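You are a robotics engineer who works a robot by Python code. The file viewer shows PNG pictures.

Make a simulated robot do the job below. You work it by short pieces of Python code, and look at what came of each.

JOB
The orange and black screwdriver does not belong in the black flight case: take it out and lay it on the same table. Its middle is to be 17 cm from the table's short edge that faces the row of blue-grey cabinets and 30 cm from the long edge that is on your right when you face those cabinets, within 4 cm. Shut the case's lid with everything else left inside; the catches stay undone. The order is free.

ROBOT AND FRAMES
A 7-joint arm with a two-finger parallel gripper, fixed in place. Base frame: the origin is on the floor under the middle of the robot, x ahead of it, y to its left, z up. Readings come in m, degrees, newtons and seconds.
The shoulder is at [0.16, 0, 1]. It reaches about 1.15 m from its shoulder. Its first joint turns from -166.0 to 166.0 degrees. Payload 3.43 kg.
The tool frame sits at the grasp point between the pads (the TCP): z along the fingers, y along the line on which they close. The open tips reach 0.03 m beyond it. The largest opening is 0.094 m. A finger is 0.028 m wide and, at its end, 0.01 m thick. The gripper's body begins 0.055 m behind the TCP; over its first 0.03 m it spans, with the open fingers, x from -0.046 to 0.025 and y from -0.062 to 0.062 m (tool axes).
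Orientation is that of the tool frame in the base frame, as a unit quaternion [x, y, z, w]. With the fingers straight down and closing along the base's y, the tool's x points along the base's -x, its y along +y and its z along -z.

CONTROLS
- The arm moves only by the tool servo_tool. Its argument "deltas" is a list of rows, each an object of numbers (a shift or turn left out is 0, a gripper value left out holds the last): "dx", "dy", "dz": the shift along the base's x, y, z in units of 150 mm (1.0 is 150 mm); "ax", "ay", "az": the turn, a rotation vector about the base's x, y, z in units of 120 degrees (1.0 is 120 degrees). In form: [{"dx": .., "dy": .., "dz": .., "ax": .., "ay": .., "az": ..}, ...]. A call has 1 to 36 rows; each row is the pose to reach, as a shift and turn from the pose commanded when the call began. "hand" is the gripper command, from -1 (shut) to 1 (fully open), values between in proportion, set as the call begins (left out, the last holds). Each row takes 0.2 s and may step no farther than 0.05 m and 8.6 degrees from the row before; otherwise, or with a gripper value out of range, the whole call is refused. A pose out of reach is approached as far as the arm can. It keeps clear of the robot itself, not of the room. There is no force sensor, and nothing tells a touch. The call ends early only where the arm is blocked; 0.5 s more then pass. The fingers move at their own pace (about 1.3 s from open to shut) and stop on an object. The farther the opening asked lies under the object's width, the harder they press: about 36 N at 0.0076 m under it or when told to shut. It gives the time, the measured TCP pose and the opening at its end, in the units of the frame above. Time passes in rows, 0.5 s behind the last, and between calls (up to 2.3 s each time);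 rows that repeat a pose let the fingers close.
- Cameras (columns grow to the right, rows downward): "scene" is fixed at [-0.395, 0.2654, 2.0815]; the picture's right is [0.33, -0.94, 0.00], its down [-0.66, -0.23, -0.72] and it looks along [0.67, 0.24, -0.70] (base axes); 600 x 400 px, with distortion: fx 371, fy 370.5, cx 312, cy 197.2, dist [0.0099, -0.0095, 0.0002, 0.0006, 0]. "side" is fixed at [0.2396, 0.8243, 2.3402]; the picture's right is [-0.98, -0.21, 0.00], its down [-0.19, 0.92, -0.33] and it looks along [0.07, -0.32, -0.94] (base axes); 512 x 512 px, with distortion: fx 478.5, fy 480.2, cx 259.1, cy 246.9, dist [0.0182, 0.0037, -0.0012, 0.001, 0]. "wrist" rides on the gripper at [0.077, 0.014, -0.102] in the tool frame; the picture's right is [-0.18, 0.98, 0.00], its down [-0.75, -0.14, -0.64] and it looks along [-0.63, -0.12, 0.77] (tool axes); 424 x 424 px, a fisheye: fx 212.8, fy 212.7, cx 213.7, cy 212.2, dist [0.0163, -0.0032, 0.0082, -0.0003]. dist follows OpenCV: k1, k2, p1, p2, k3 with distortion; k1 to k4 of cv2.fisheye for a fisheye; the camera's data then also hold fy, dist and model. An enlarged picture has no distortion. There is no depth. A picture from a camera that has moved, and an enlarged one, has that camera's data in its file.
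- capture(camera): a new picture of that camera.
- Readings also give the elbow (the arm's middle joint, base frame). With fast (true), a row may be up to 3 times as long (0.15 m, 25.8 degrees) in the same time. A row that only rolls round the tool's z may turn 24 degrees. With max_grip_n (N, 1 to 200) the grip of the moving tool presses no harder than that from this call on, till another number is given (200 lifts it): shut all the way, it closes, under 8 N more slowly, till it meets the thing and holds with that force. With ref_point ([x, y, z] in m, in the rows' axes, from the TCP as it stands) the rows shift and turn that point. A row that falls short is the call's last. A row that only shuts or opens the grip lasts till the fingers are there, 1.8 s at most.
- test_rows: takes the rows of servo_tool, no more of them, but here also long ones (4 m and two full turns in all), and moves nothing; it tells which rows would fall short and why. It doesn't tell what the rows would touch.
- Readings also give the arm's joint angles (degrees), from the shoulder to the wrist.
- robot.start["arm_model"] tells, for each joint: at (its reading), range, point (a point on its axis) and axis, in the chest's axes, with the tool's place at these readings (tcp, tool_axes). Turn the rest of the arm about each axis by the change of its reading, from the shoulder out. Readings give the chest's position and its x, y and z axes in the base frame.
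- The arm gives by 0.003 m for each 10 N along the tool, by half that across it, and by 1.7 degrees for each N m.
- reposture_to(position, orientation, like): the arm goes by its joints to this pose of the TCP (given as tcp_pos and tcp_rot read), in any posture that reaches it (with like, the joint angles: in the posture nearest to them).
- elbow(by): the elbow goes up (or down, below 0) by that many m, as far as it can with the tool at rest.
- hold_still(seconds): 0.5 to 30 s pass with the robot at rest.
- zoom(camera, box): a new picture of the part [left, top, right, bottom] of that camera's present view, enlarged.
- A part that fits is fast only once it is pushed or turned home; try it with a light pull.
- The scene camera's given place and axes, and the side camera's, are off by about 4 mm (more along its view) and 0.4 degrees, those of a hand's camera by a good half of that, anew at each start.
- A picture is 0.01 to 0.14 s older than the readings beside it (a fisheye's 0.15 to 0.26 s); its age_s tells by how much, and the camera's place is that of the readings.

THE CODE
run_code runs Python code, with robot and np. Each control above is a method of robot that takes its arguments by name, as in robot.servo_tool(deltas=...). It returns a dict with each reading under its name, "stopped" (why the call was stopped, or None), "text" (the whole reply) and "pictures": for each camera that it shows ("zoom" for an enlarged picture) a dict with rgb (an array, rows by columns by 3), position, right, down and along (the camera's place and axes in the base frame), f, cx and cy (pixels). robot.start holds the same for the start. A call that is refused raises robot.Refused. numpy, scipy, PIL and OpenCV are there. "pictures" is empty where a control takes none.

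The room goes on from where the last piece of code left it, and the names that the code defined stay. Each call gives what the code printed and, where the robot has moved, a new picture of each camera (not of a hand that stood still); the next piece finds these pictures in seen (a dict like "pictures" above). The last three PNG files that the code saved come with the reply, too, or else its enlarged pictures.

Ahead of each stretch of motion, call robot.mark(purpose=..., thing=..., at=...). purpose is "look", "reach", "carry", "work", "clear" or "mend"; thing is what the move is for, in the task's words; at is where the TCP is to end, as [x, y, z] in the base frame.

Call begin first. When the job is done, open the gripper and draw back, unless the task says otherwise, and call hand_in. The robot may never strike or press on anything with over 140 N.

Request:
begin()

```text
The code runs in /workdir/runs/start0.
t: 0.0
tcp_pos: [0.7822, 0.1124, 1.2859]
tcp_rot: [0.0, 1.0, 0.0, 0.0]
gripper_width: 0.0939
joint angles: [-12.0, 17.2, -2.5, 74.7, 0.7, 88.2, 9.6]
elbow: [0.344, 0.0354, 1.4622]
chest position: [0.1617, 0.0006, 0.9978]
chest axes: [[1.0, 0.0, -0.0006], [0.0, 1.0, 0.0], [0.0006, 0.0, 1.0]]
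at 0 s; pictures: scene, wrist, side
```

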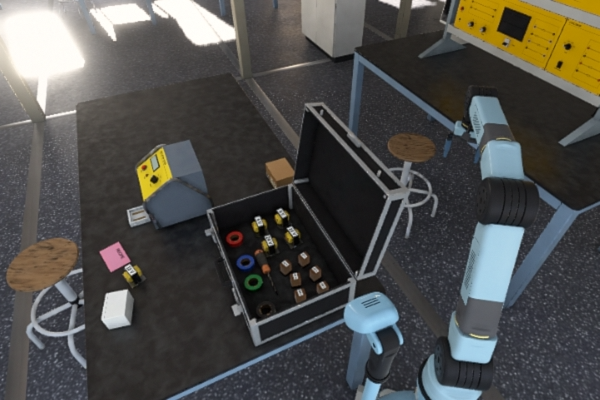

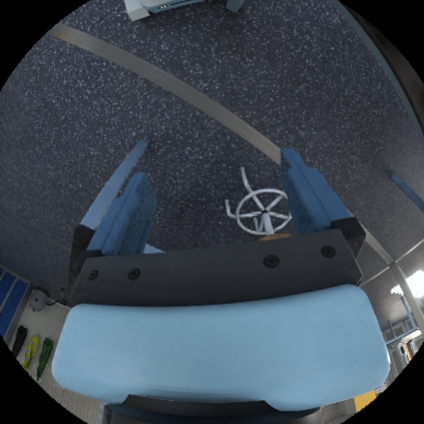

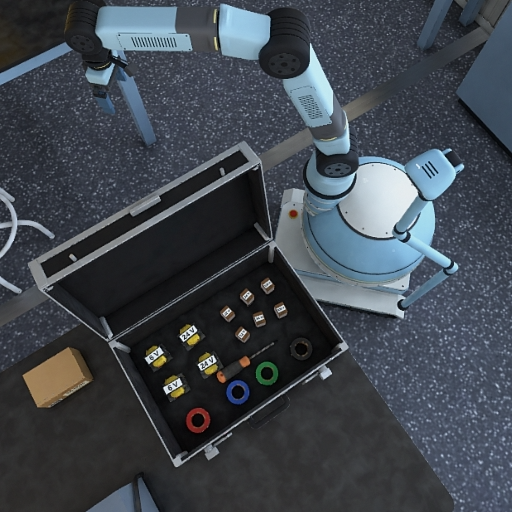

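```python
from PIL import Image
import cv2
print(robot.start.keys())
print(robot.start['text'])
print(robot.start['arm_model'])
for k,p in robot.start['pictures'].items():
    print(k,{a:b for a,b in p.items() if a!='rgb'})
S0=robot.start['pictures']
for k in S0:
    Image.fromarray(S0[k]['rgb']).resize((S0[k]['rgb'].shape[1]*3,S0[k]['rgb'].shape[0]*3),Image.LANCZOS).save(k+'0.png')
```

```text
dict_keys(['stopped', 'text', 't', 'tcp_pos', 'tcp_rot', 'gripper_width', 'joint angles', 'elbow', 'chest position', 'chest axes', 'pictures', 'arm_model'])
t: 0.0
tcp_pos: [0.7822, 0.1124, 1.2859]
tcp_rot: [0.0, 1.0, 0.0, 0.0]
gripper_width: 0.0939
joint angles: [-12.0, 17.2, -2.5, 74.7, 0.7, 88.2, 9.6]
elbow: [0.344, 0.0354, 1.4622]
chest position: [0.1617, 0.0006, 0.9978]
chest axes: [[1.0, 0.0, -0.0006], [0.0, 1.0, 0.0], [0.0006, 0.0, 1.0]]
{'at': [-12.01, 17.16, -2.47, 74.66, 0.74, 88.19, 9.6], 'range': [[-164.0, 164.0], [-84.0, 118.0], [-147.0, 147.0], [2.0, 147.0], [-164.0, 164.0], [-115.0, 115.0], [-172.0, 172.0]], 'point': [[-0.0005, 0.0, -0.1584], [-0.0006, 0.0, 0.0016], [0.0424, 0.0092, 0.1444], [0.1833, 0.0373, 0.4651], [0.3238, 0.0617, 0.5035], [0.6198, 0.1119, 0.4943], [0.6199, 0.1119, 0.4243]], 'axis': [[0.0006, 0.0, -1.0], [-0.2082, 0.9781, -0.0001], [0.288, 0.0614, 0.9557], [-0.1677, 0.9858, -0.0128], [0.9854, 0.1672, -0.0309], [-0.1673, 0.9859, 0.0], [0.0007, 0.0002, -1.0]], 'slides': [False, False, False, False, False, False, False], 'tcp': [0.62, 0.112, 0.2893], 'tool_axes': [[-1.0, -0.0005, -0.0007], [-0.0005, 1.0, 0.0002], [0.0007, 0.0002, -1.0]]}
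scene {'position': array([-0.395 ,  0.2654,  2.0815]), 'right': array([ 0.3343, -0.9425,  0.    ]), 'down': array([-0.6582, -0.2335, -0.7157]), 'along': array([ 0.6745,  0.2392, -0.6984]), 'f': 371.0, 'cx': 312.0, 'cy': 197.2, 'fy': 370.5, 'dist': array([ 0.0099, -0.0095,  0.0002,  0.0006,  0.    ]), 'model': 'radial', 'age_s': 0.045}
wrist {'position': array([0.7032, 0.1271, 1.3869]), 'right': array([ 1.835e-01,  9.830e-01, -8.000e-04]), 'down': array([ 0.7542, -0.1404,  0.6414]), 'along': array([ 0.6304, -0.1183, -0.7672]), 'f': 212.8, 'cx': 213.7, 'cy': 212.2, 'fy': 212.7, 'dist': array([ 0.0163, -0.0032,  0.0082, -0.0003]), 'model': 'fisheye', 'age_s': 0.218}
side {'position': array([0.2396, 0.8243, 2.3402]), 'right': array([-0.9787, -0.2053,  0.    ]), 'down': array([-0.1938,  0.9242, -0.329 ]), 'along': array([ 0.0675, -0.322 , -0.9443]), 'f': 478.5, 'cx': 259.1, 'cy': 246.9, 'fy': 480.2, 'dist': array([ 0.0182,  0.0037, -0.0012,  0.001 ,  0.    ]), 'model': 'radial', 'age_s': 0.044}
at 0 s; pictures: scene0.png, wrist0.png, side0.png
```

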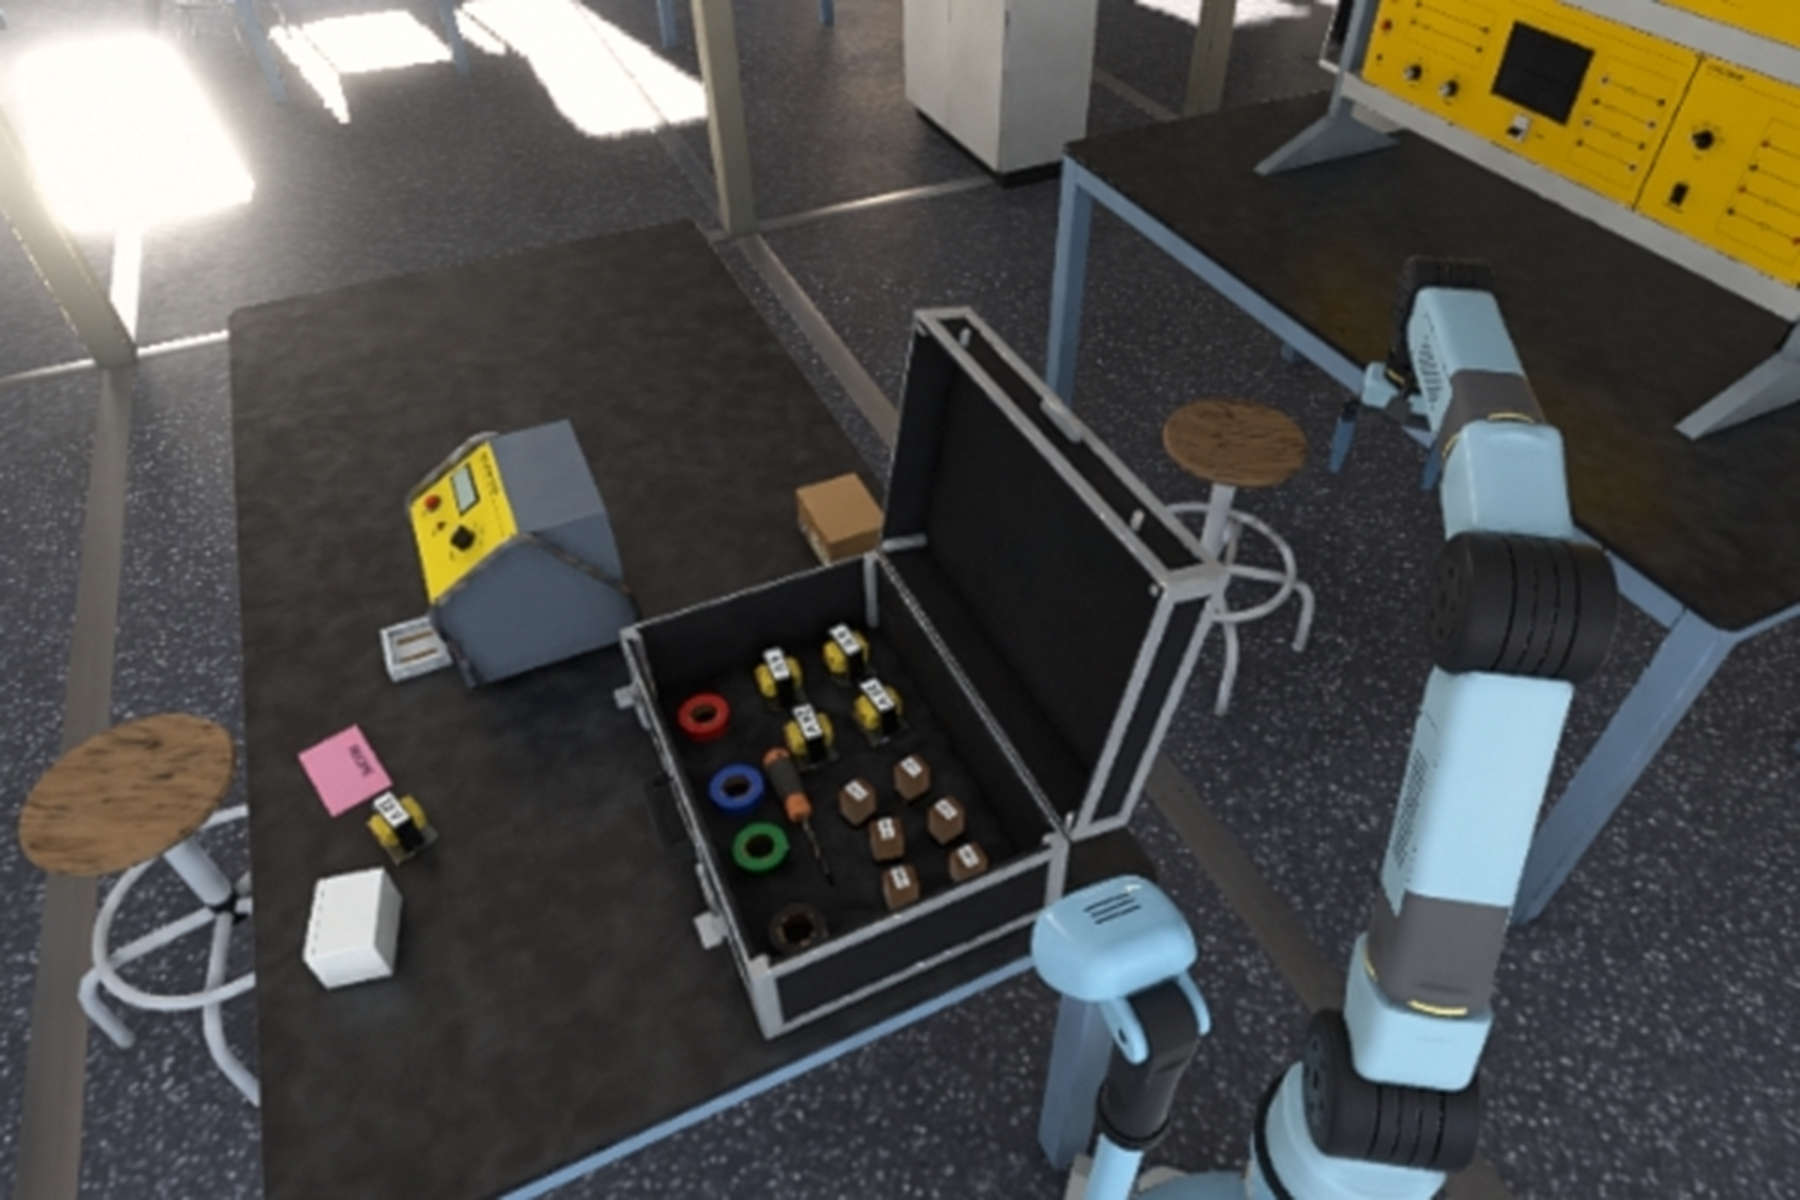

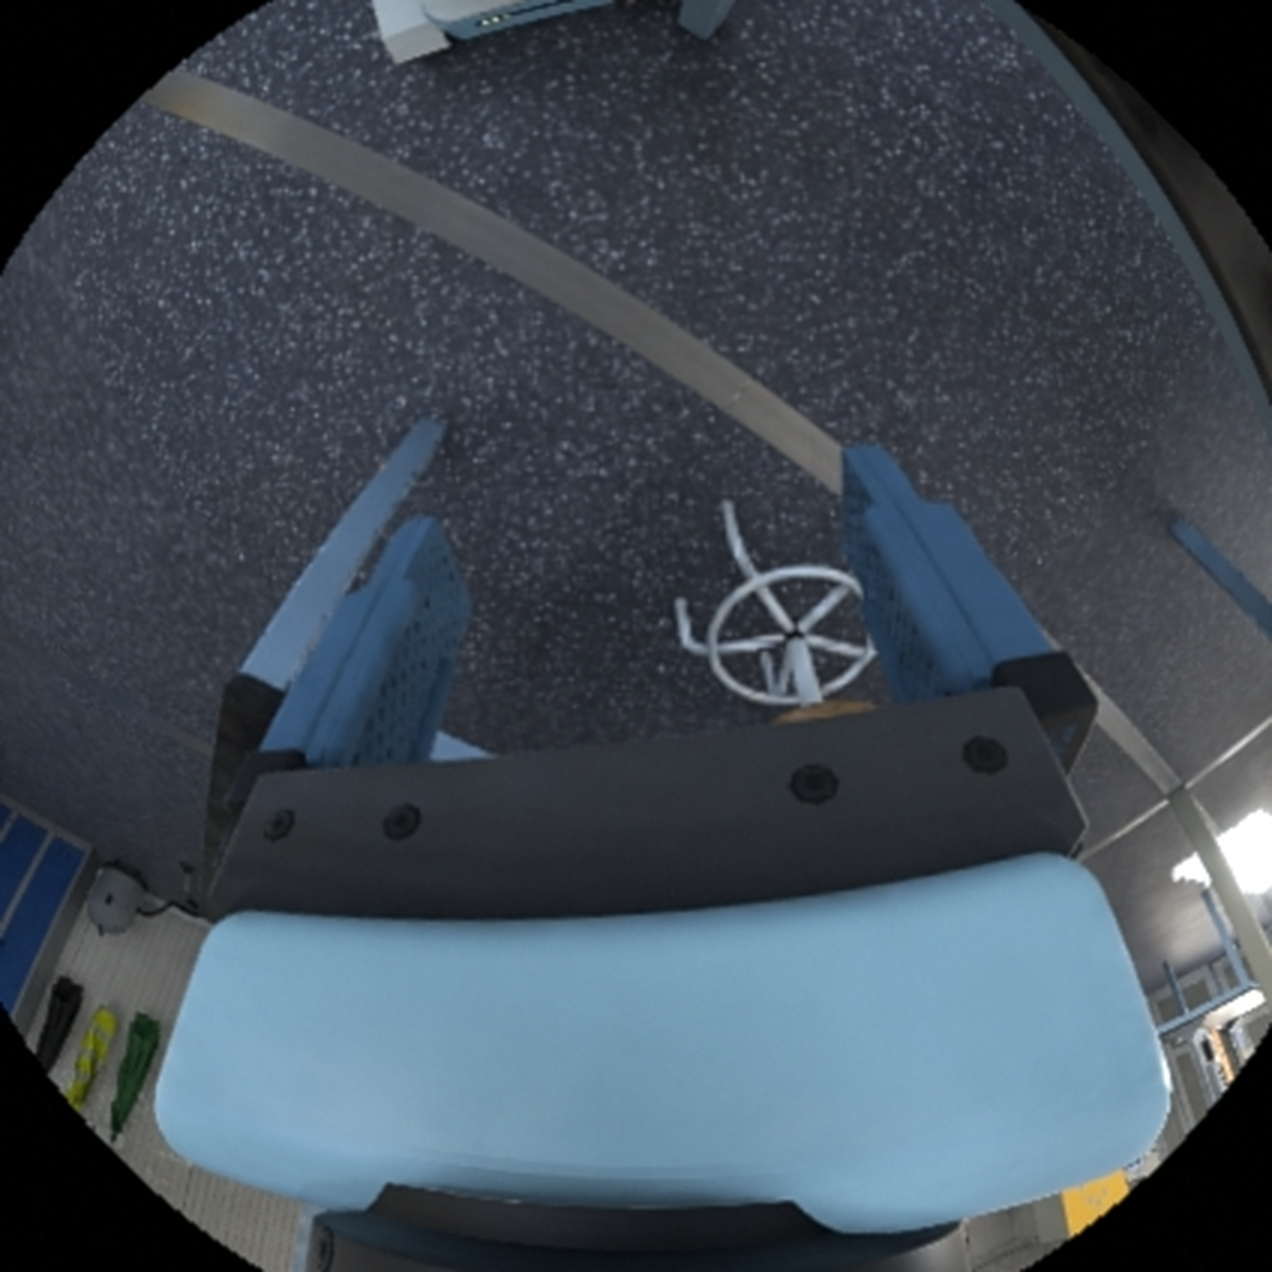

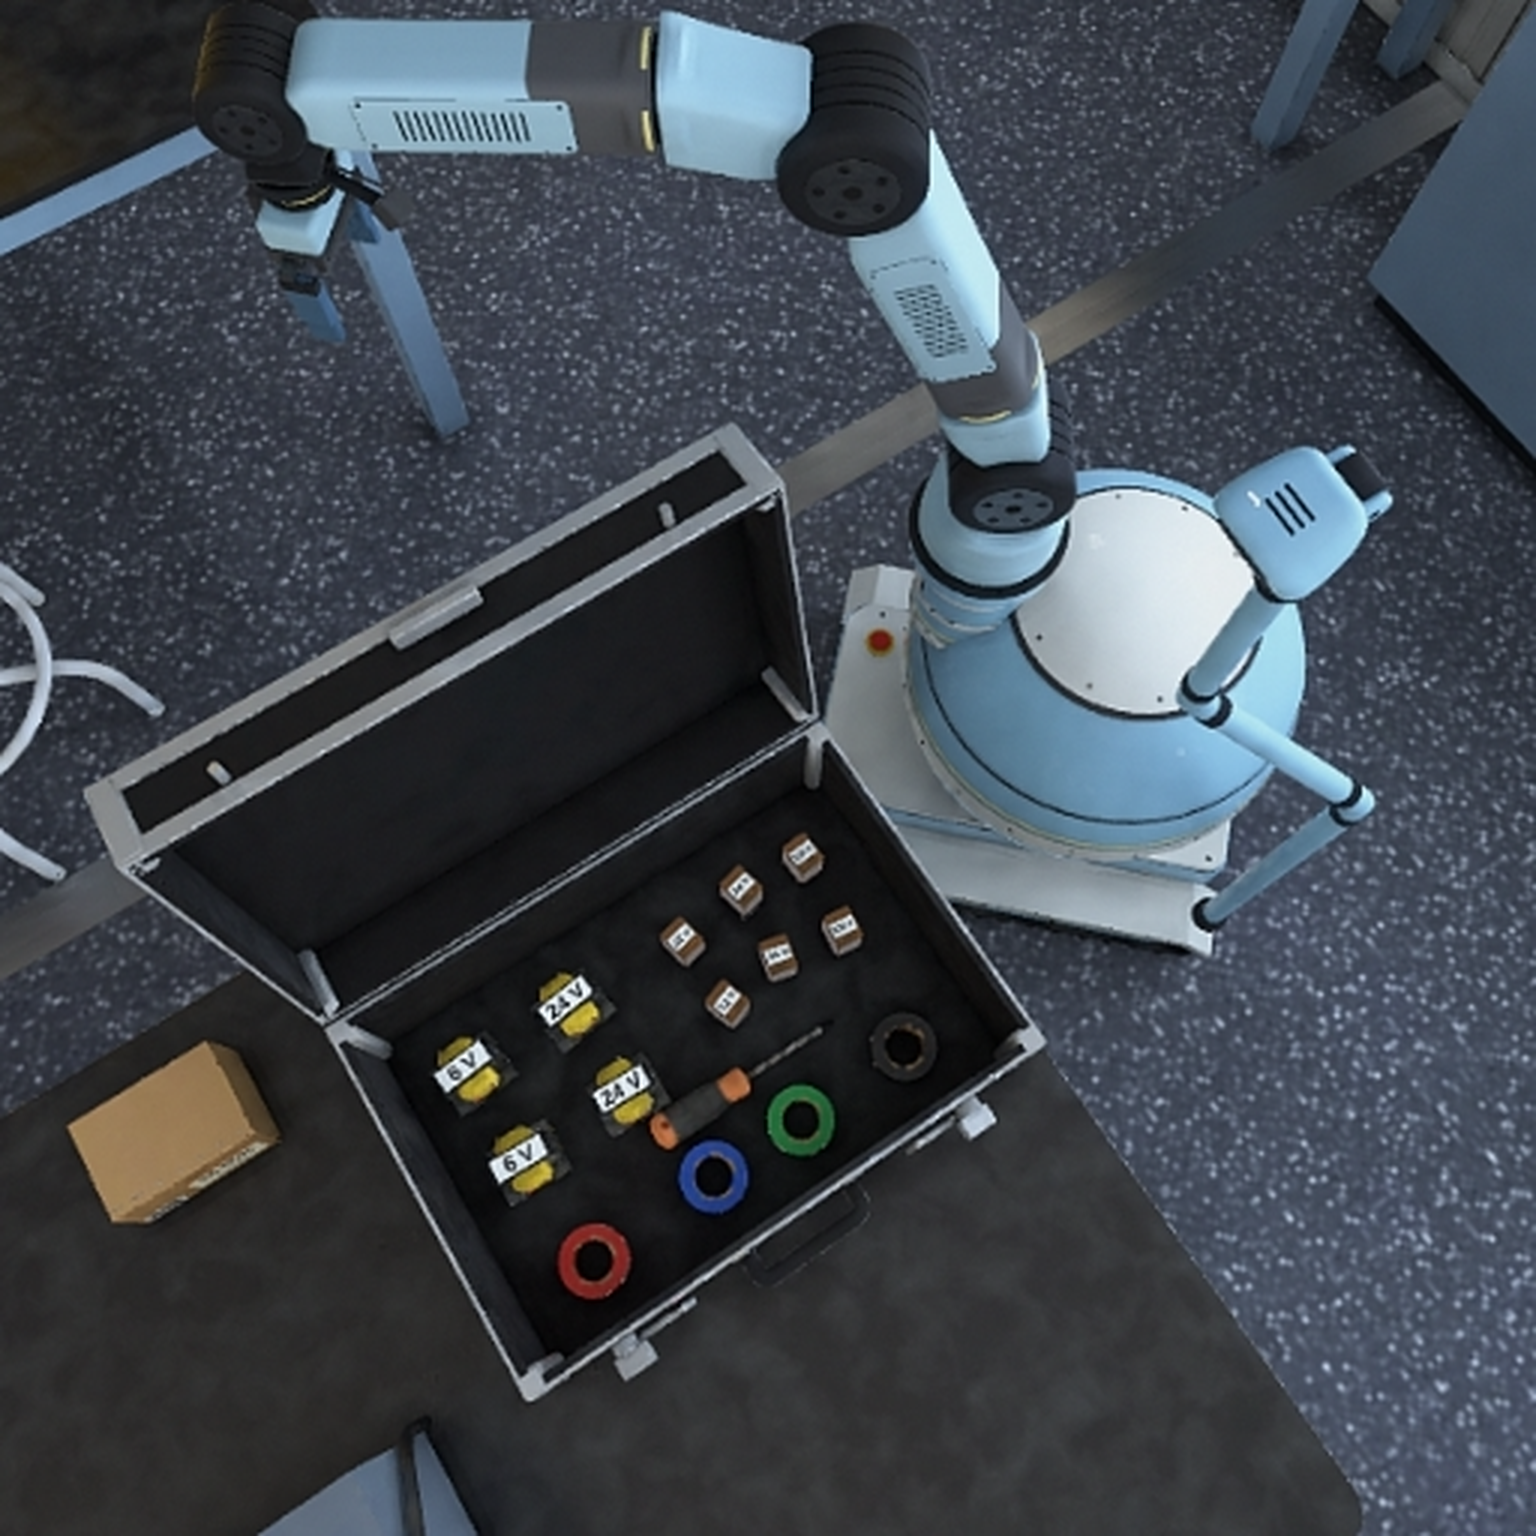

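```python
def ray(p,u,v):
    if p.get('model')=='fisheye':
        K=np.array([[p['f'],0,p['cx']],[0,p.get('fy',p['f']),p['cy']],[0,0,1]])
        xd=(u-p['cx'])/p['f']; yd=(v-p['cy'])/p.get('fy',p['f'])
        td=np.hypot(xd,yd); k=p['dist']; t=td
        for _ in range(30):
            t=td/(1+k[0]*t**2+k[1]*t**4+k[2]*t**6+k[3]*t**8)
        d=np.array([np.sin(t)*xd/max(td,1e-9),np.sin(t)*yd/max(td,1e-9),np.cos(t)])
    else:
        K=np.array([[p['f'],0,p['cx']],[0,p.get('fy',p['f']),p['cy']],[0,0,1]],float)
        dist=p.get('dist',None)
        if dist is None: dist=np.zeros(5)
        x,y=cv2.undistortPoints(np.array([[[u,v]]],float),K,np.array(dist,float))[0,0]
        d=np.array([x,y,1.])
    w=d[0]*p['right']+d[1]*p['down']+d[2]*p['along']
    return np.array(p['position']),w/np.linalg.norm(w)
def proj(p,X):
    X=np.array(X,float)-p['position']
    c=np.array([X@p['right'],X@p['down'],X@p['along']])
    fy=p.get('fy',p['f'])
    if p.get('model')=='fisheye':
        r=np.hypot(c[0],c[1]); t=np.arctan2(r,c[2]); k=p['dist']
        td=t*(1+k[0]*t**2+k[1]*t**4+k[2]*t**6+k[3]*t**8)
        return np.array([p['cx']+p['f']*td*c[0]/r,p['cy']+fy*td*c[1]/r])
    x,y=c[:2]/c[2]; k=p.get('dist',None)
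    if k is None: k=np.zeros(5)
    r2=x*x+y*y; f=1+k[0]*r2+k[1]*r2*r2+k[4]*r2**3
    xd=x*f+2*k[2]*x*y+k[3]*(r2+2*x*x); yd=y*f+k[2]*(r2+2*y*y)+2*k[3]*x*y
    return np.array([p['cx']+p['f']*xd,p['cy']+fy*yd])
def tri(*obs):
    A=np.zeros((3,3));b=np.zeros(3);rs=[]
    for p,u,v in obs:
        o,d=ray(p,u,v);M=np.eye(3)-np.outer(d,d);A+=M;b+=M@o;rs.append((o,M))
    X=np.linalg.solve(A,b)
    return X,[round(float(np.linalg.norm(M@(X-o))),4) for o,M in rs]
def onz(p,u,v,z):
    o,d=ray(p,u,v); return o+d*(z-o[2])/d[2]
np.set_printoptions(precision=4,suppress=True)
Z={}
def zz(name,cam,box,scale=None):
    r=robot.zoom(camera=cam,box=box); p=r['pictures']['zoom']; Z[name]=p
    im=Image.fromarray(p['rgb'])
    if scale: im=im.resize((im.width*scale,im.height*scale),Image.LANCZOS)
    im.save(name+'.png'); print(name,p['rgb'].shape,{a:b for a,b in p.items() if a!='rgb'})
    return p
zz('side_sd','side',[195,310,305,420],2)
zz('scene_sd','scene',[220,220,310,310],2)
zz('side_lid','side',[20,120,290,390],2)
```

```text
side_sd (512, 512, 3) {'position': array([0.2396, 0.8243, 2.3402]), 'right': array([-0.9787, -0.2053,  0.    ]), 'down': array([-0.1938,  0.9242, -0.329 ]), 'along': array([ 0.0675, -0.322 , -0.9443]), 'f': 2226.3, 'cx': 298.4, 'cy': -291.2, 'age_s': 0.044}
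scene_sd (396, 600, 3) {'position': array([-0.395 ,  0.2654,  2.0815]), 'right': array([ 0.3343, -0.9425,  0.    ]), 'down': array([-0.6582, -0.2335, -0.7157]), 'along': array([ 0.6745,  0.2392, -0.6984]), 'f': 1630.5, 'cx': 506.4, 'cy': -100.2, 'age_s': 0.045}
side_lid (512, 512, 3) {'position': array([0.2396, 0.8243, 2.3402]), 'right': array([-0.9787, -0.2053,  0.    ]), 'down': array([-0.1938,  0.9242, -0.329 ]), 'along': array([ 0.0675, -0.322 , -0.9443]), 'f': 910.1, 'cx': 453.2, 'cy': 240.4, 'age_s': 0.044}
at 0 s; pictures: side_sd.png, scene_sd.png, side_lid.png
```

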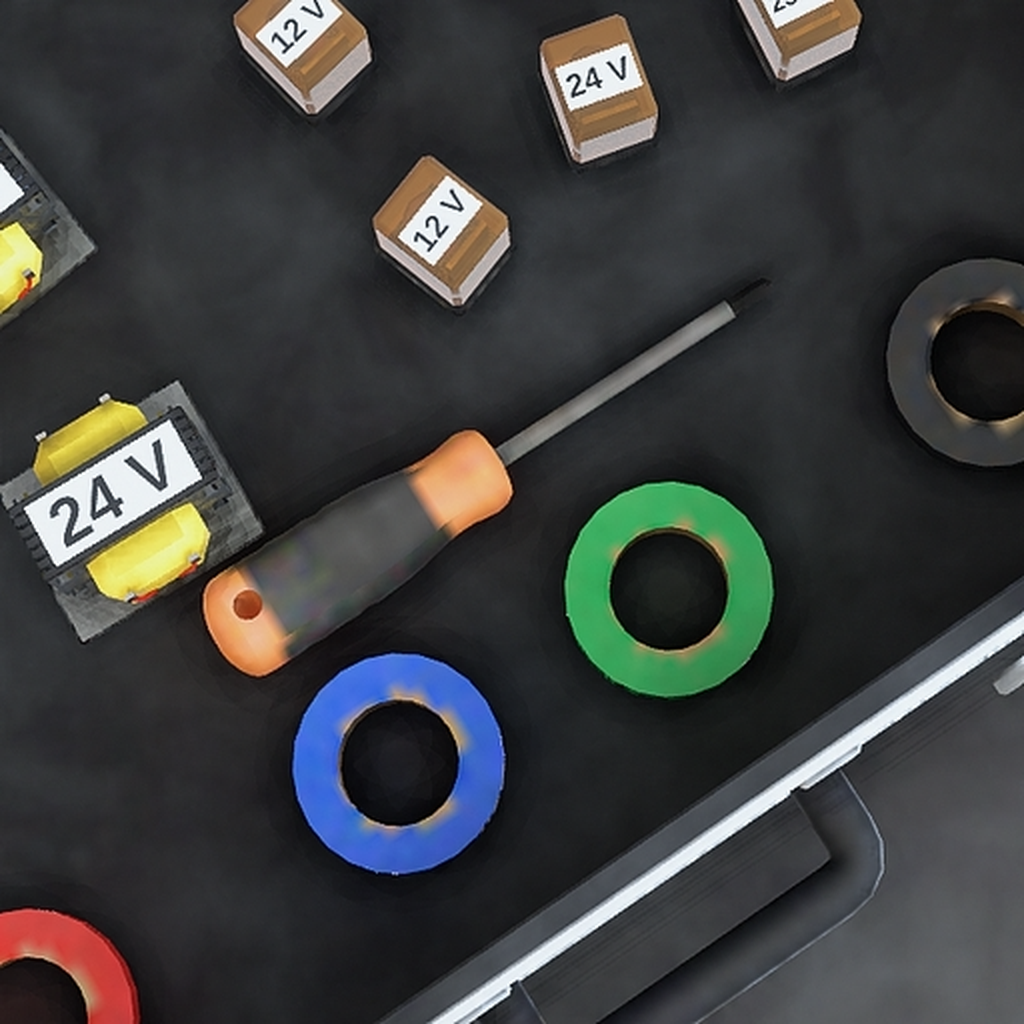

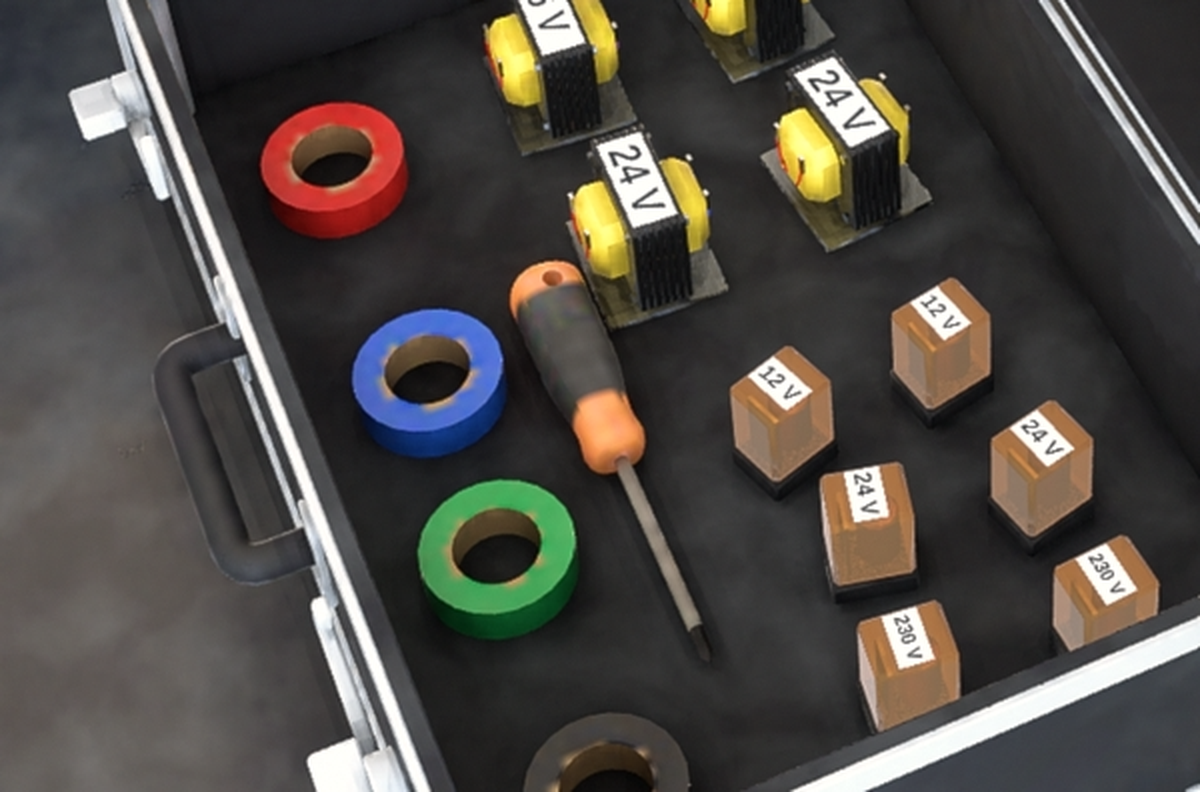

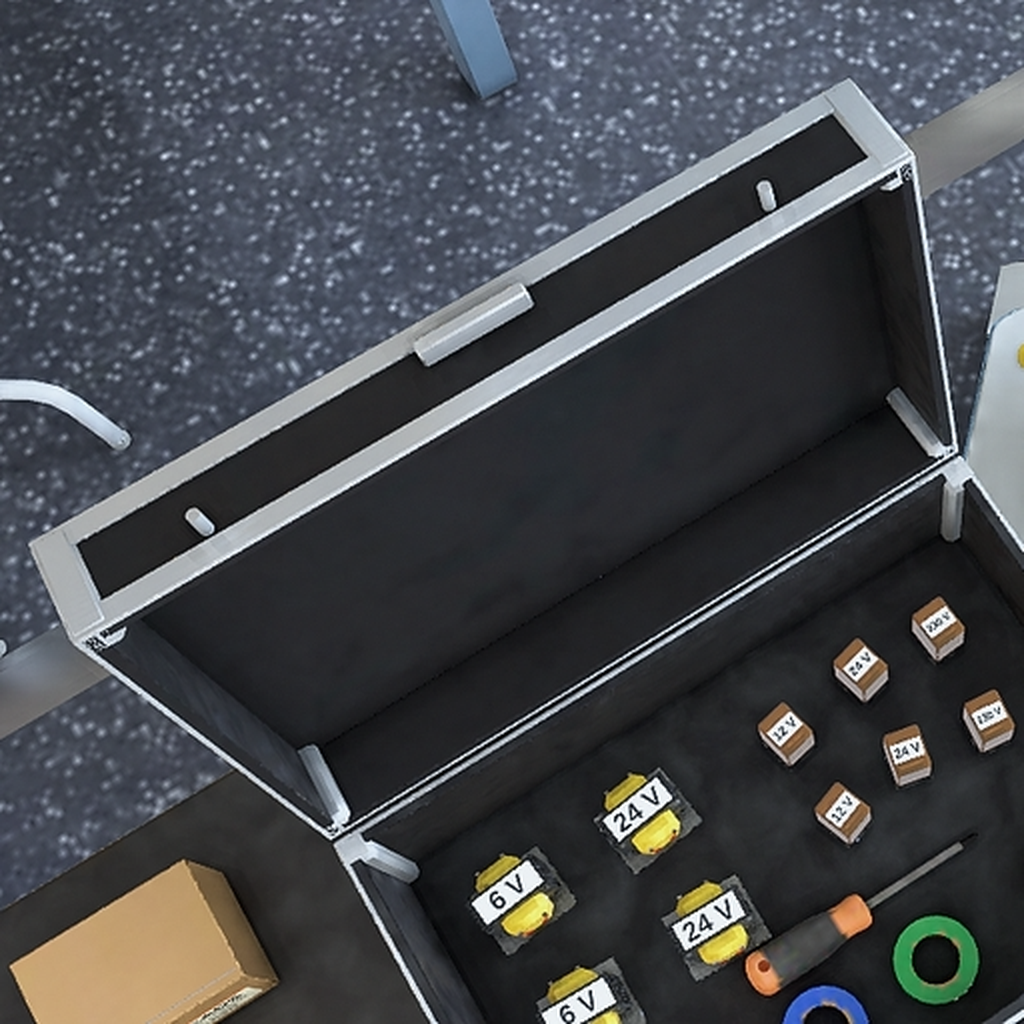

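```python
zz('scene_lid','scene',[270,90,430,290],3)
zz('scene_case','scene',[190,170,390,360],3)
zz('side_tab','side',[250,250,512,512],2)
```

```text
scene_lid (396, 600, 3) {'position': array([-0.395 ,  0.2654,  2.0815]), 'right': array([ 0.3343, -0.9425,  0.    ]), 'down': array([-0.6582, -0.2335, -0.7157]), 'along': array([ 0.6745,  0.2392, -0.6984]), 'f': 733.6, 'cx': 224.9, 'cy': 212.0, 'age_s': 0.045}
scene_case (396, 600, 3) {'position': array([-0.395 ,  0.2654,  2.0815]), 'right': array([ 0.3343, -0.9425,  0.    ]), 'down': array([-0.6582, -0.2335, -0.7157]), 'along': array([ 0.6745,  0.2392, -0.6984]), 'f': 772.7, 'cx': 345.8, 'cy': 56.7, 'age_s': 0.045}
side_tab (512, 512, 3) {'position': array([0.2396, 0.8243, 2.3402]), 'right': array([-0.9787, -0.2053,  0.    ]), 'down': array([-0.1938,  0.9242, -0.329 ]), 'along': array([ 0.0675, -0.322 , -0.9443]), 'f': 941.2, 'cx': 17.9, 'cy': -5.9, 'age_s': 0.044}
at 0 s; pictures: scene_lid.png, scene_case.png, side_tab.png
```

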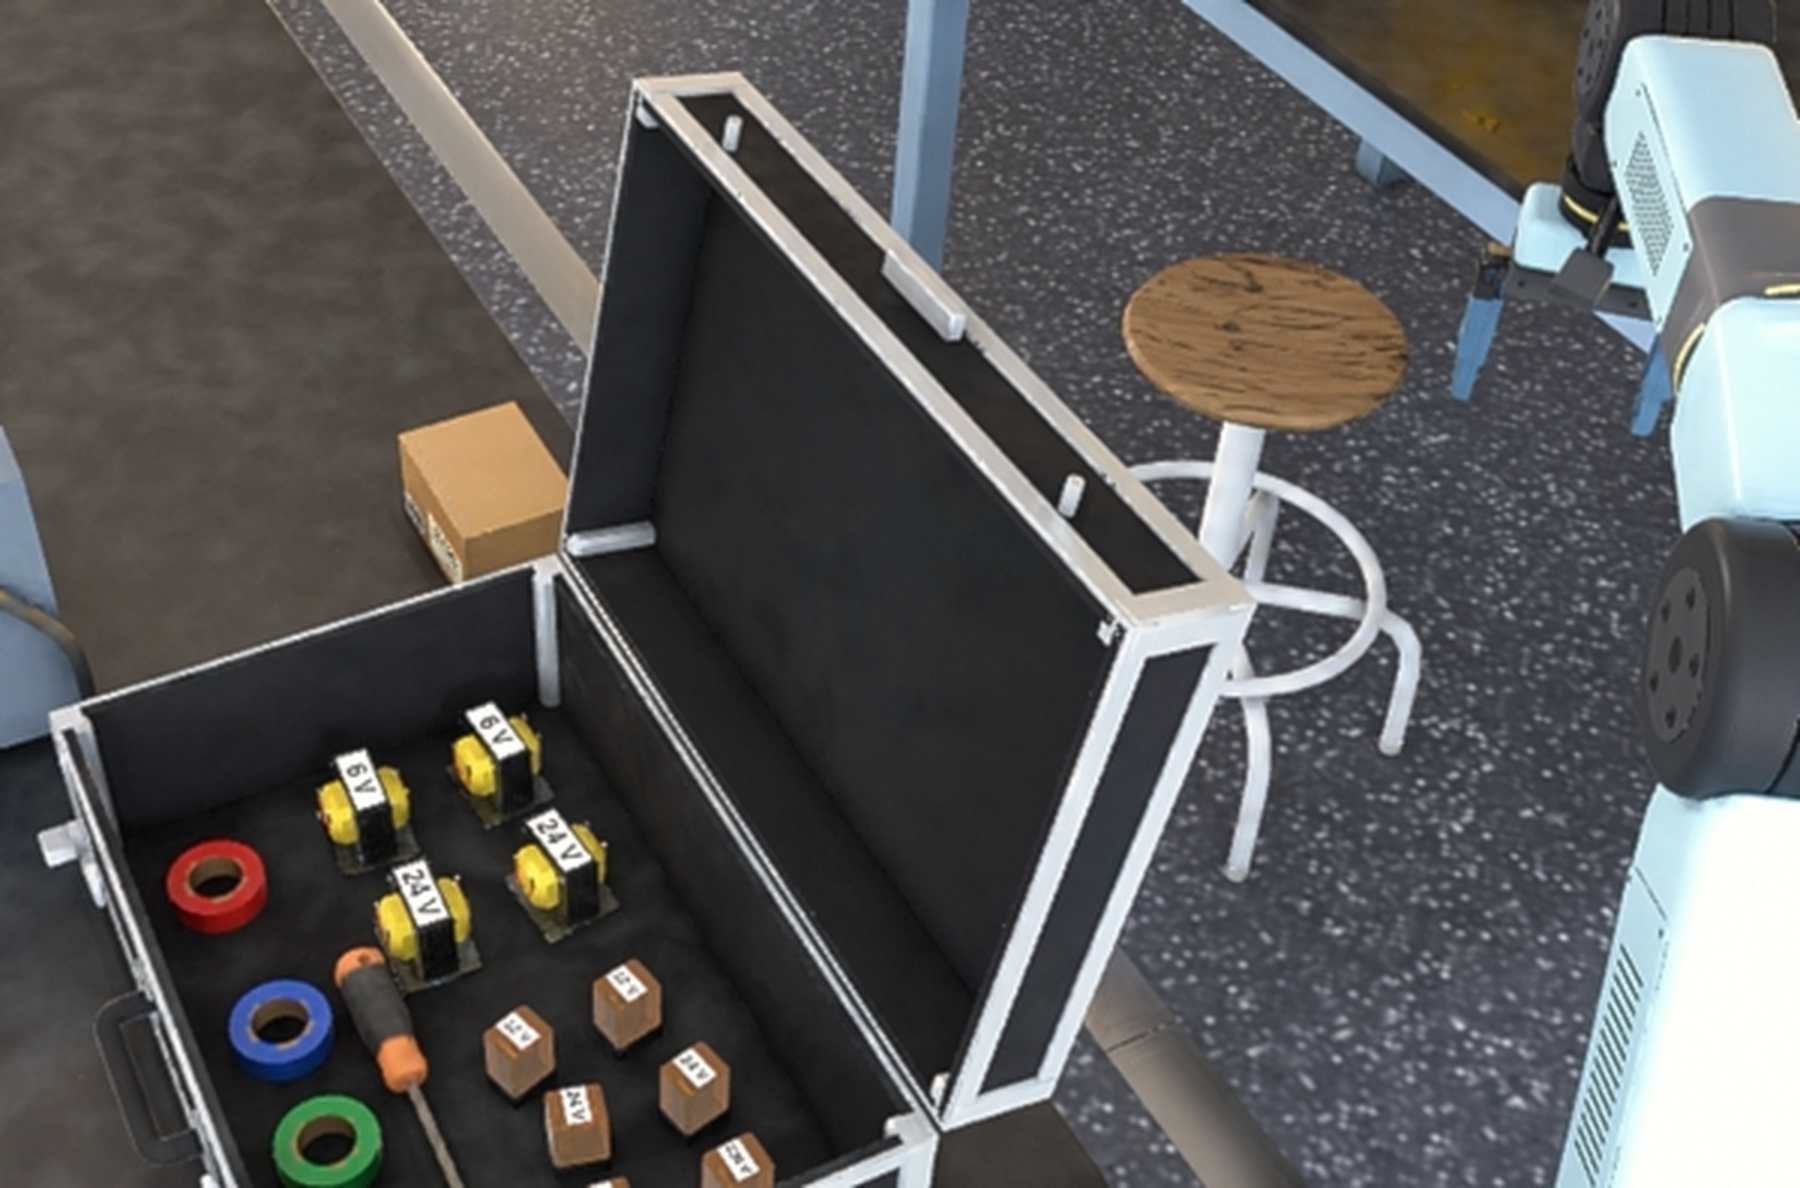

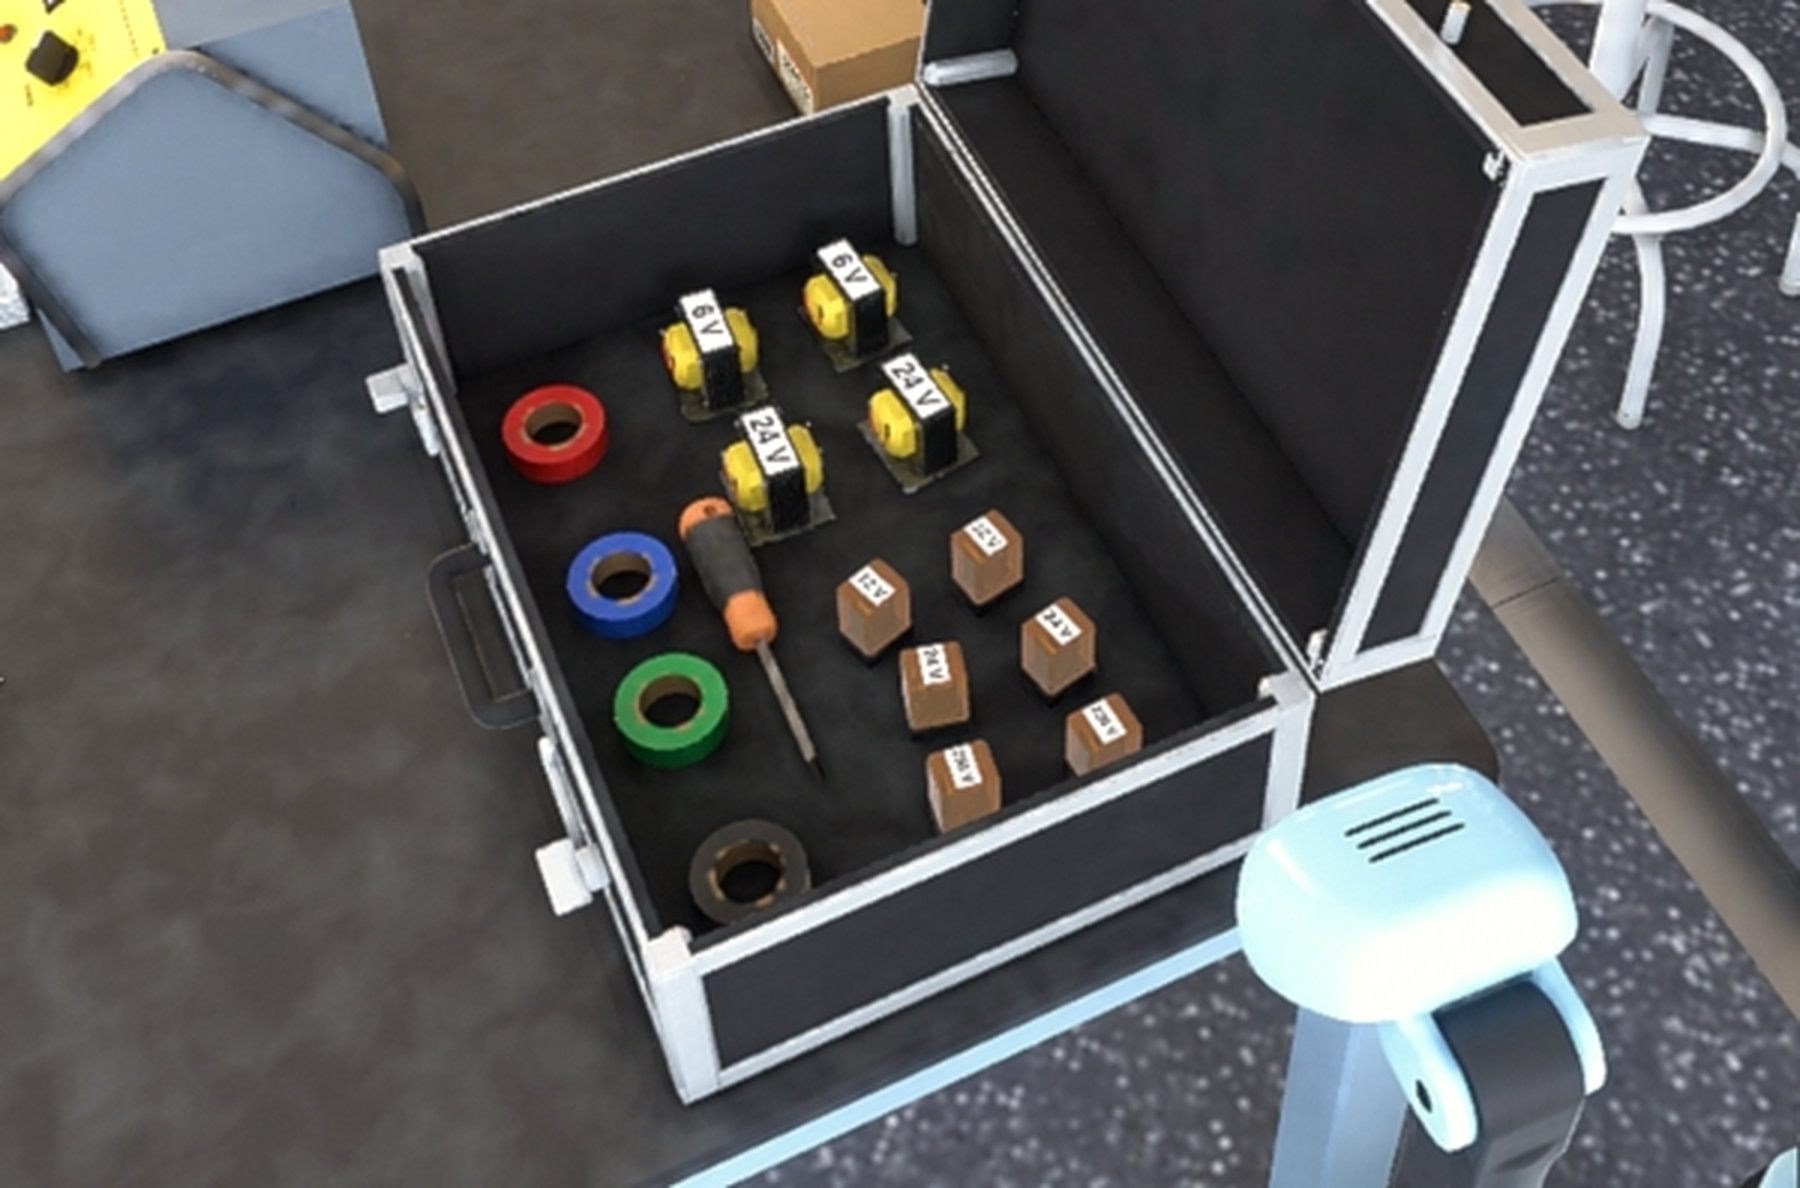

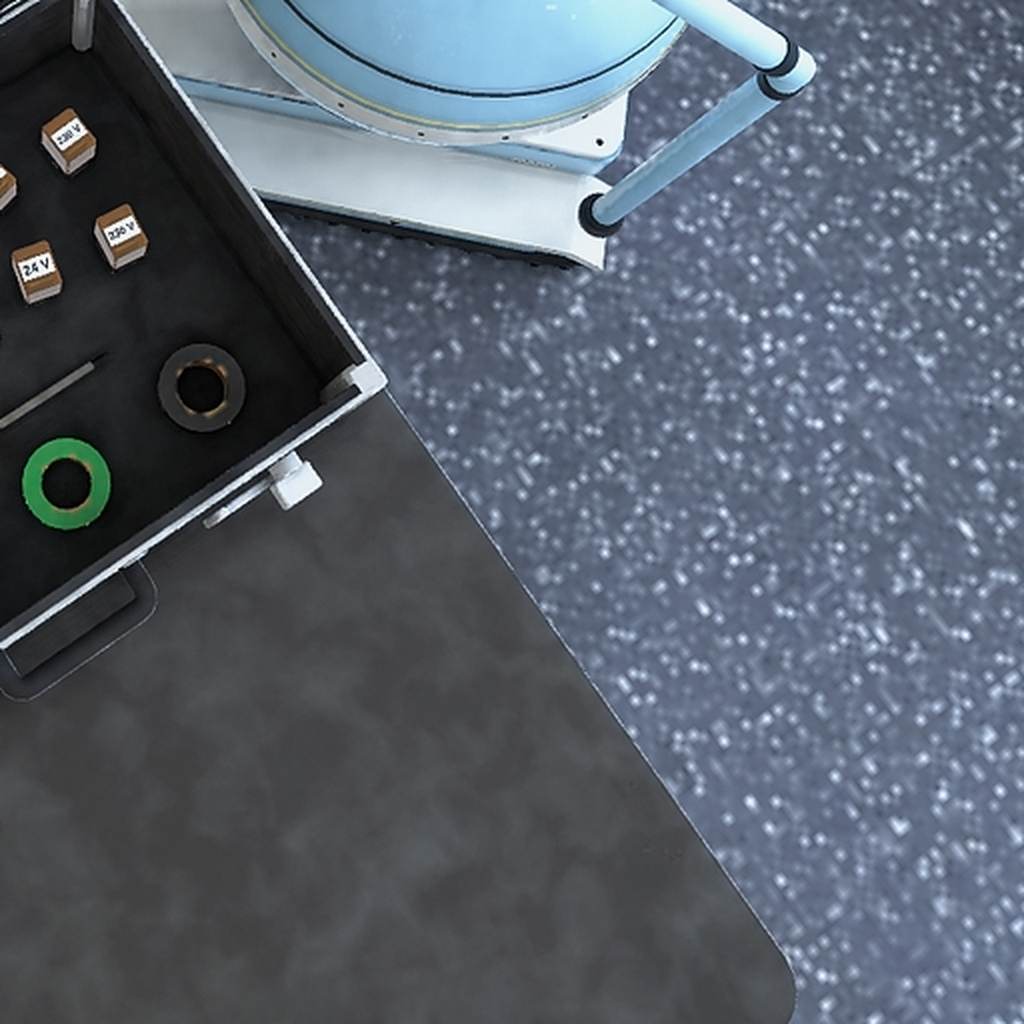

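```python
SC={'side_sd':2,'scene_sd':2,'side_lid':2,'scene_lid':3,'scene_case':3,'side_tab':2,'scene0':3,'side0':3}
Z['scene0']=S0['scene'];Z['side0']=S0['side']
def O(n,U,V):
    s=SC[n]; return (Z[n],(U+.5)/s-.5,(V+.5)/s-.5)
P={}
def T(name,*obs):
    X,e=tri(*[O(*o) for o in obs]); P[name]=X; print(name,X,e); return X
T('hole',('side_sd',247,604),('scene_sd',553,277))
T('tip',('side_sd',770,283),('scene_sd',708,660))
T('shaftroot',('side_sd',503,456),('scene_sd',622,463))
T('blacktip',('side_sd',729,309),('scene_sd',694,626))
T('blue',('side_sd',400,763),('scene_sd',427,370))
T('green',('side_sd',668,590),('scene_sd',497,546))
T('relay12',('side_sd',440,220),('scene_sd',780,384))
T('relay24',('side_sd',598,76),('scene_sd',866,493))
T('tr24',('side_sd',113,492),('scene_sd',637,178))
T('tr24 base corner',('side_sd',262,530),('scene_sd',612,329))
T('tr24 base corner2',('side_sd',179,382),('scene_sd',727,289))
T('lid_top_inner_near',('side_lid',913,156),('scene_lid',1131,627))
T('lid_top_outer_near',('side_lid',849,79),('scene_lid',1254,603))
T('lid_top_inner_far',('side_lid',76,641),('scene_lid',636,79))
T('lid_top_outer_far',('side_lid',30,545),('scene_lid',739,73))
T('hinge_near',('side_lid',958,455),('scene_lid',941,1130))
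T('hinge_far',('side_lid',334,838),('scene_lid',560,553))
T('front_near',('side_tab',386,384),('scene_case',659,979))
T('front_far',('side0',528,1400),('scene_case',380,250))
T('peg_near',('side_lid',765,186),('scene_lid',1075,481))
T('peg_far',('side_lid',194,515),('scene_lid',734,120))
T('tab_near',('side_lid',523,287),('scene_lid',957,315))
T('tab_far',('side_lid',419,345),('scene_lid',890,252))
T('box',('side_lid',12,968),('scene_lid',400,436))
```

```text
hole [0.3641 0.7453 0.9367] [0.0029, 0.0029]
tip [0.2262 0.6136 0.9122] [0.0031, 0.0031]
shaftroot [0.2978 0.684  0.9169] [0.0028, 0.0028]
blacktip [0.2374 0.6246 0.9144] [0.003, 0.003]
blue [0.3089 0.7805 0.9239] [0.0027, 0.0027]
green [0.2393 0.7135 0.9237] [0.0025, 0.0025]
relay12 [0.3301 0.6227 0.9598] [0.003, 0.003]
relay24 [0.2915 0.5691 0.9612] [0.003, 0.003]
tr24 [0.409  0.7232 0.9619] [0.0029, 0.0029]
tr24 base corner [0.3672 0.721  0.9062] [0.0032, 0.0032]
tr24 base corner2 [0.4036 0.6816 0.9071] [0.0028, 0.0028]
lid_top_inner_near [0.3433 0.3078 1.397 ] [0.0031, 0.0031]
lid_top_outer_near [0.3929 0.2578 1.3838] [0.0037, 0.0037]
lid_top_inner_far [0.7212 0.6837 1.3931] [0.0033, 0.0033]
lid_top_outer_far [0.7728 0.635  1.3785] [0.0031, 0.0031]
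hinge_near [0.2977 0.3528 1.0359] [0.0024, 0.0024]
hinge_far [0.6748 0.7284 1.0321] [0.0038, 0.0038]
front_near [0.0386 0.6106 1.0307] [0.0011, 0.0011]
front_far [0.4164 0.988  1.0315] [0.003, 0.003]
peg_near [0.4208 0.351  1.4087] [0.0035, 0.0035]
peg_far [0.677  0.6065 1.4057] [0.0034, 0.0034]
tab_near [0.5414 0.4382 1.4012] [0.0038, 0.0038]
tab_far [0.5878 0.4858 1.4006] [0.0054, 0.0054]
box [0.8504 0.8931 0.9882] [0.0502, 0.0502]
at 0 s; pictures: none, as the robot has not moved
```

```python
for z in (0.89,0.9):
    print('z',z)
    for n,U,V in [('side_tab',400,407),('side_tab',600,692),('side_tab',770,940),('side_tab',795,1000),('side_lid',0,912),('side_lid',230,773),
                  ('scene0',500,1195),('scene0',1030,955),('scene0',263,1195),('scene0',250,850),('scene0',230,315),('scene0',690,220),('scene0',880,490),('scene0',1150,865),
                  ('scene_case',690,1103),('scene_case',665,1187),('scene_case',1235,928)]:
        X=onz(*O(n,U,V),z); print(n,U,V,X,'u %.3f v %.3f'%((X[0]+X[1])/2**.5,(X[1]-X[0])/2**.5))
for U,V in [(1375,300),(1536,480)]:
    print(onz(*O('side0',U,V),0))
zz('side_cab','side',[400,0,512,180],2)
zz('scene_tl','scene',[60,220,260,400],3)
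zz('scene_top','scene',[0,0,300,200],3)
```

```text
z 0.89
side_tab 400 407 [0.0049 0.6015 0.89  ] u 0.429 v 0.422
side_tab 600 692 [-0.1653  0.7724  0.89  ] u 0.429 v 0.663
side_tab 770 940 [-0.2983  0.9092  0.89  ] u 0.432 v 0.854
side_tab 795 1000 [-0.318  0.943  0.89 ] u 0.442 v 0.892
side_lid 0 912 [0.9621 0.8228 0.89  ] u 1.262 v -0.098
side_lid 230 773 [0.822  0.6824 0.89  ] u 1.064 v -0.099
scene0 500 1195 [-0.1891  0.795   0.89  ] u 0.428 v 0.696
scene0 1030 955 [0.2293 0.3736 0.89  ] u 0.426 v 0.102
scene0 263 1195 [-0.2673  1.0151  0.89  ] u 0.529 v 0.907
scene0 250 850 [0.0414 1.3223 0.89  ] u 0.964 v 0.906
scene0 230 315 [1.041  2.3175 0.89  ] u 2.375 v 0.903
scene0 690 220 [1.7372 1.633  0.89  ] u 2.383 v -0.074
scene0 880 490 [0.9582 0.8477 0.89  ] u 1.277 v -0.078
scene0 1150 865 [0.3924 0.2681 0.89  ] u 0.467 v -0.088
scene_case 690 1103 [0.0396 0.6122 0.89  ] u 0.461 v 0.405
scene_case 665 1187 [-0.0039  0.6053  0.89  ] u 0.425 v 0.431
scene_case 1235 928 [0.2287 0.3715 0.89  ] u 0.424 v 0.101
z 0.9
side_tab 400 407 [0.0065 0.6031 0.9   ] u 0.431 v 0.422
side_tab 600 692 [-0.1625  0.7728  0.9   ] u 0.432 v 0.661
side_tab 770 940 [-0.2946  0.9086  0.9   ] u 0.434 v 0.851
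side_tab 795 1000 [-0.3142  0.9422  0.9   ] u 0.444 v 0.888
side_lid 0 912 [0.9572 0.8229 0.9   ] u 1.259 v -0.095
side_lid 230 773 [0.818  0.6834 0.9   ] u 1.062 v -0.095
scene0 500 1195 [-0.1908  0.7906  0.9   ] u 0.424 v 0.694
scene0 1030 955 [0.2241 0.3727 0.9   ] u 0.422 v 0.105
scene0 263 1195 [-0.2684  1.0088  0.9   ] u 0.524 v 0.903
scene0 250 850 [0.0377 1.3134 0.9   ] u 0.955 v 0.902
scene0 230 315 [1.029  2.3003 0.9   ] u 2.354 v 0.899
scene0 690 220 [1.7193 1.6215 0.9   ] u 2.362 v -0.069
scene0 880 490 [0.9468 0.8428 0.9   ] u 1.265 v -0.074
scene0 1150 865 [0.3858 0.268  0.9   ] u 0.462 v -0.083
scene_case 690 1103 [0.0359 0.6092 0.9   ] u 0.456 v 0.405
scene_case 665 1187 [-0.0072  0.6024  0.9   ] u 0.421 v 0.431
scene_case 1235 928 [0.2235 0.3706 0.9   ] u 0.420 v 0.104
[-0.5295 -1.0828  0.    ]
[-0.8448 -0.7511  0.    ]
side_cab (512, 512, 3) {'position': array([0.2396, 0.8243, 2.3402]), 'right': array([-0.9787, -0.2053,  0.    ]), 'down': array([-0.1938,  0.9242, -0.329 ]), 'along': array([ 0.0675, -0.322 , -0.9443]), 'f': 1378.4, 'cx': -249.1, 'cy': 702.1, 'age_s': 0.044}
scene_tl (396, 600, 3) {'position': array([-0.395 ,  0.2654,  2.0815]), 'right': array([ 0.3343, -0.9425,  0.    ]), 'down': array([-0.6582, -0.2335, -0.7157]), 'along': array([ 0.6745,  0.2392, -0.6984]), 'f': 816.0, 'cx': 633.9, 'cy': -50.2, 'age_s': 0.045}
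scene_top (396, 600, 3) {'position': array([-0.395 ,  0.2654,  2.0815]), 'right': array([ 0.3343, -0.9425,  0.    ]), 'down': array([-0.6582, -0.2335, -0.7157]), 'along': array([ 0.6745,  0.2392, -0.6984]), 'f': 732.0, 'cx': 616.8, 'cy': 390.1, 'age_s': 0.045}
at 0 s; pictures: side_cab.png, scene_tl.png, scene_top.png
```

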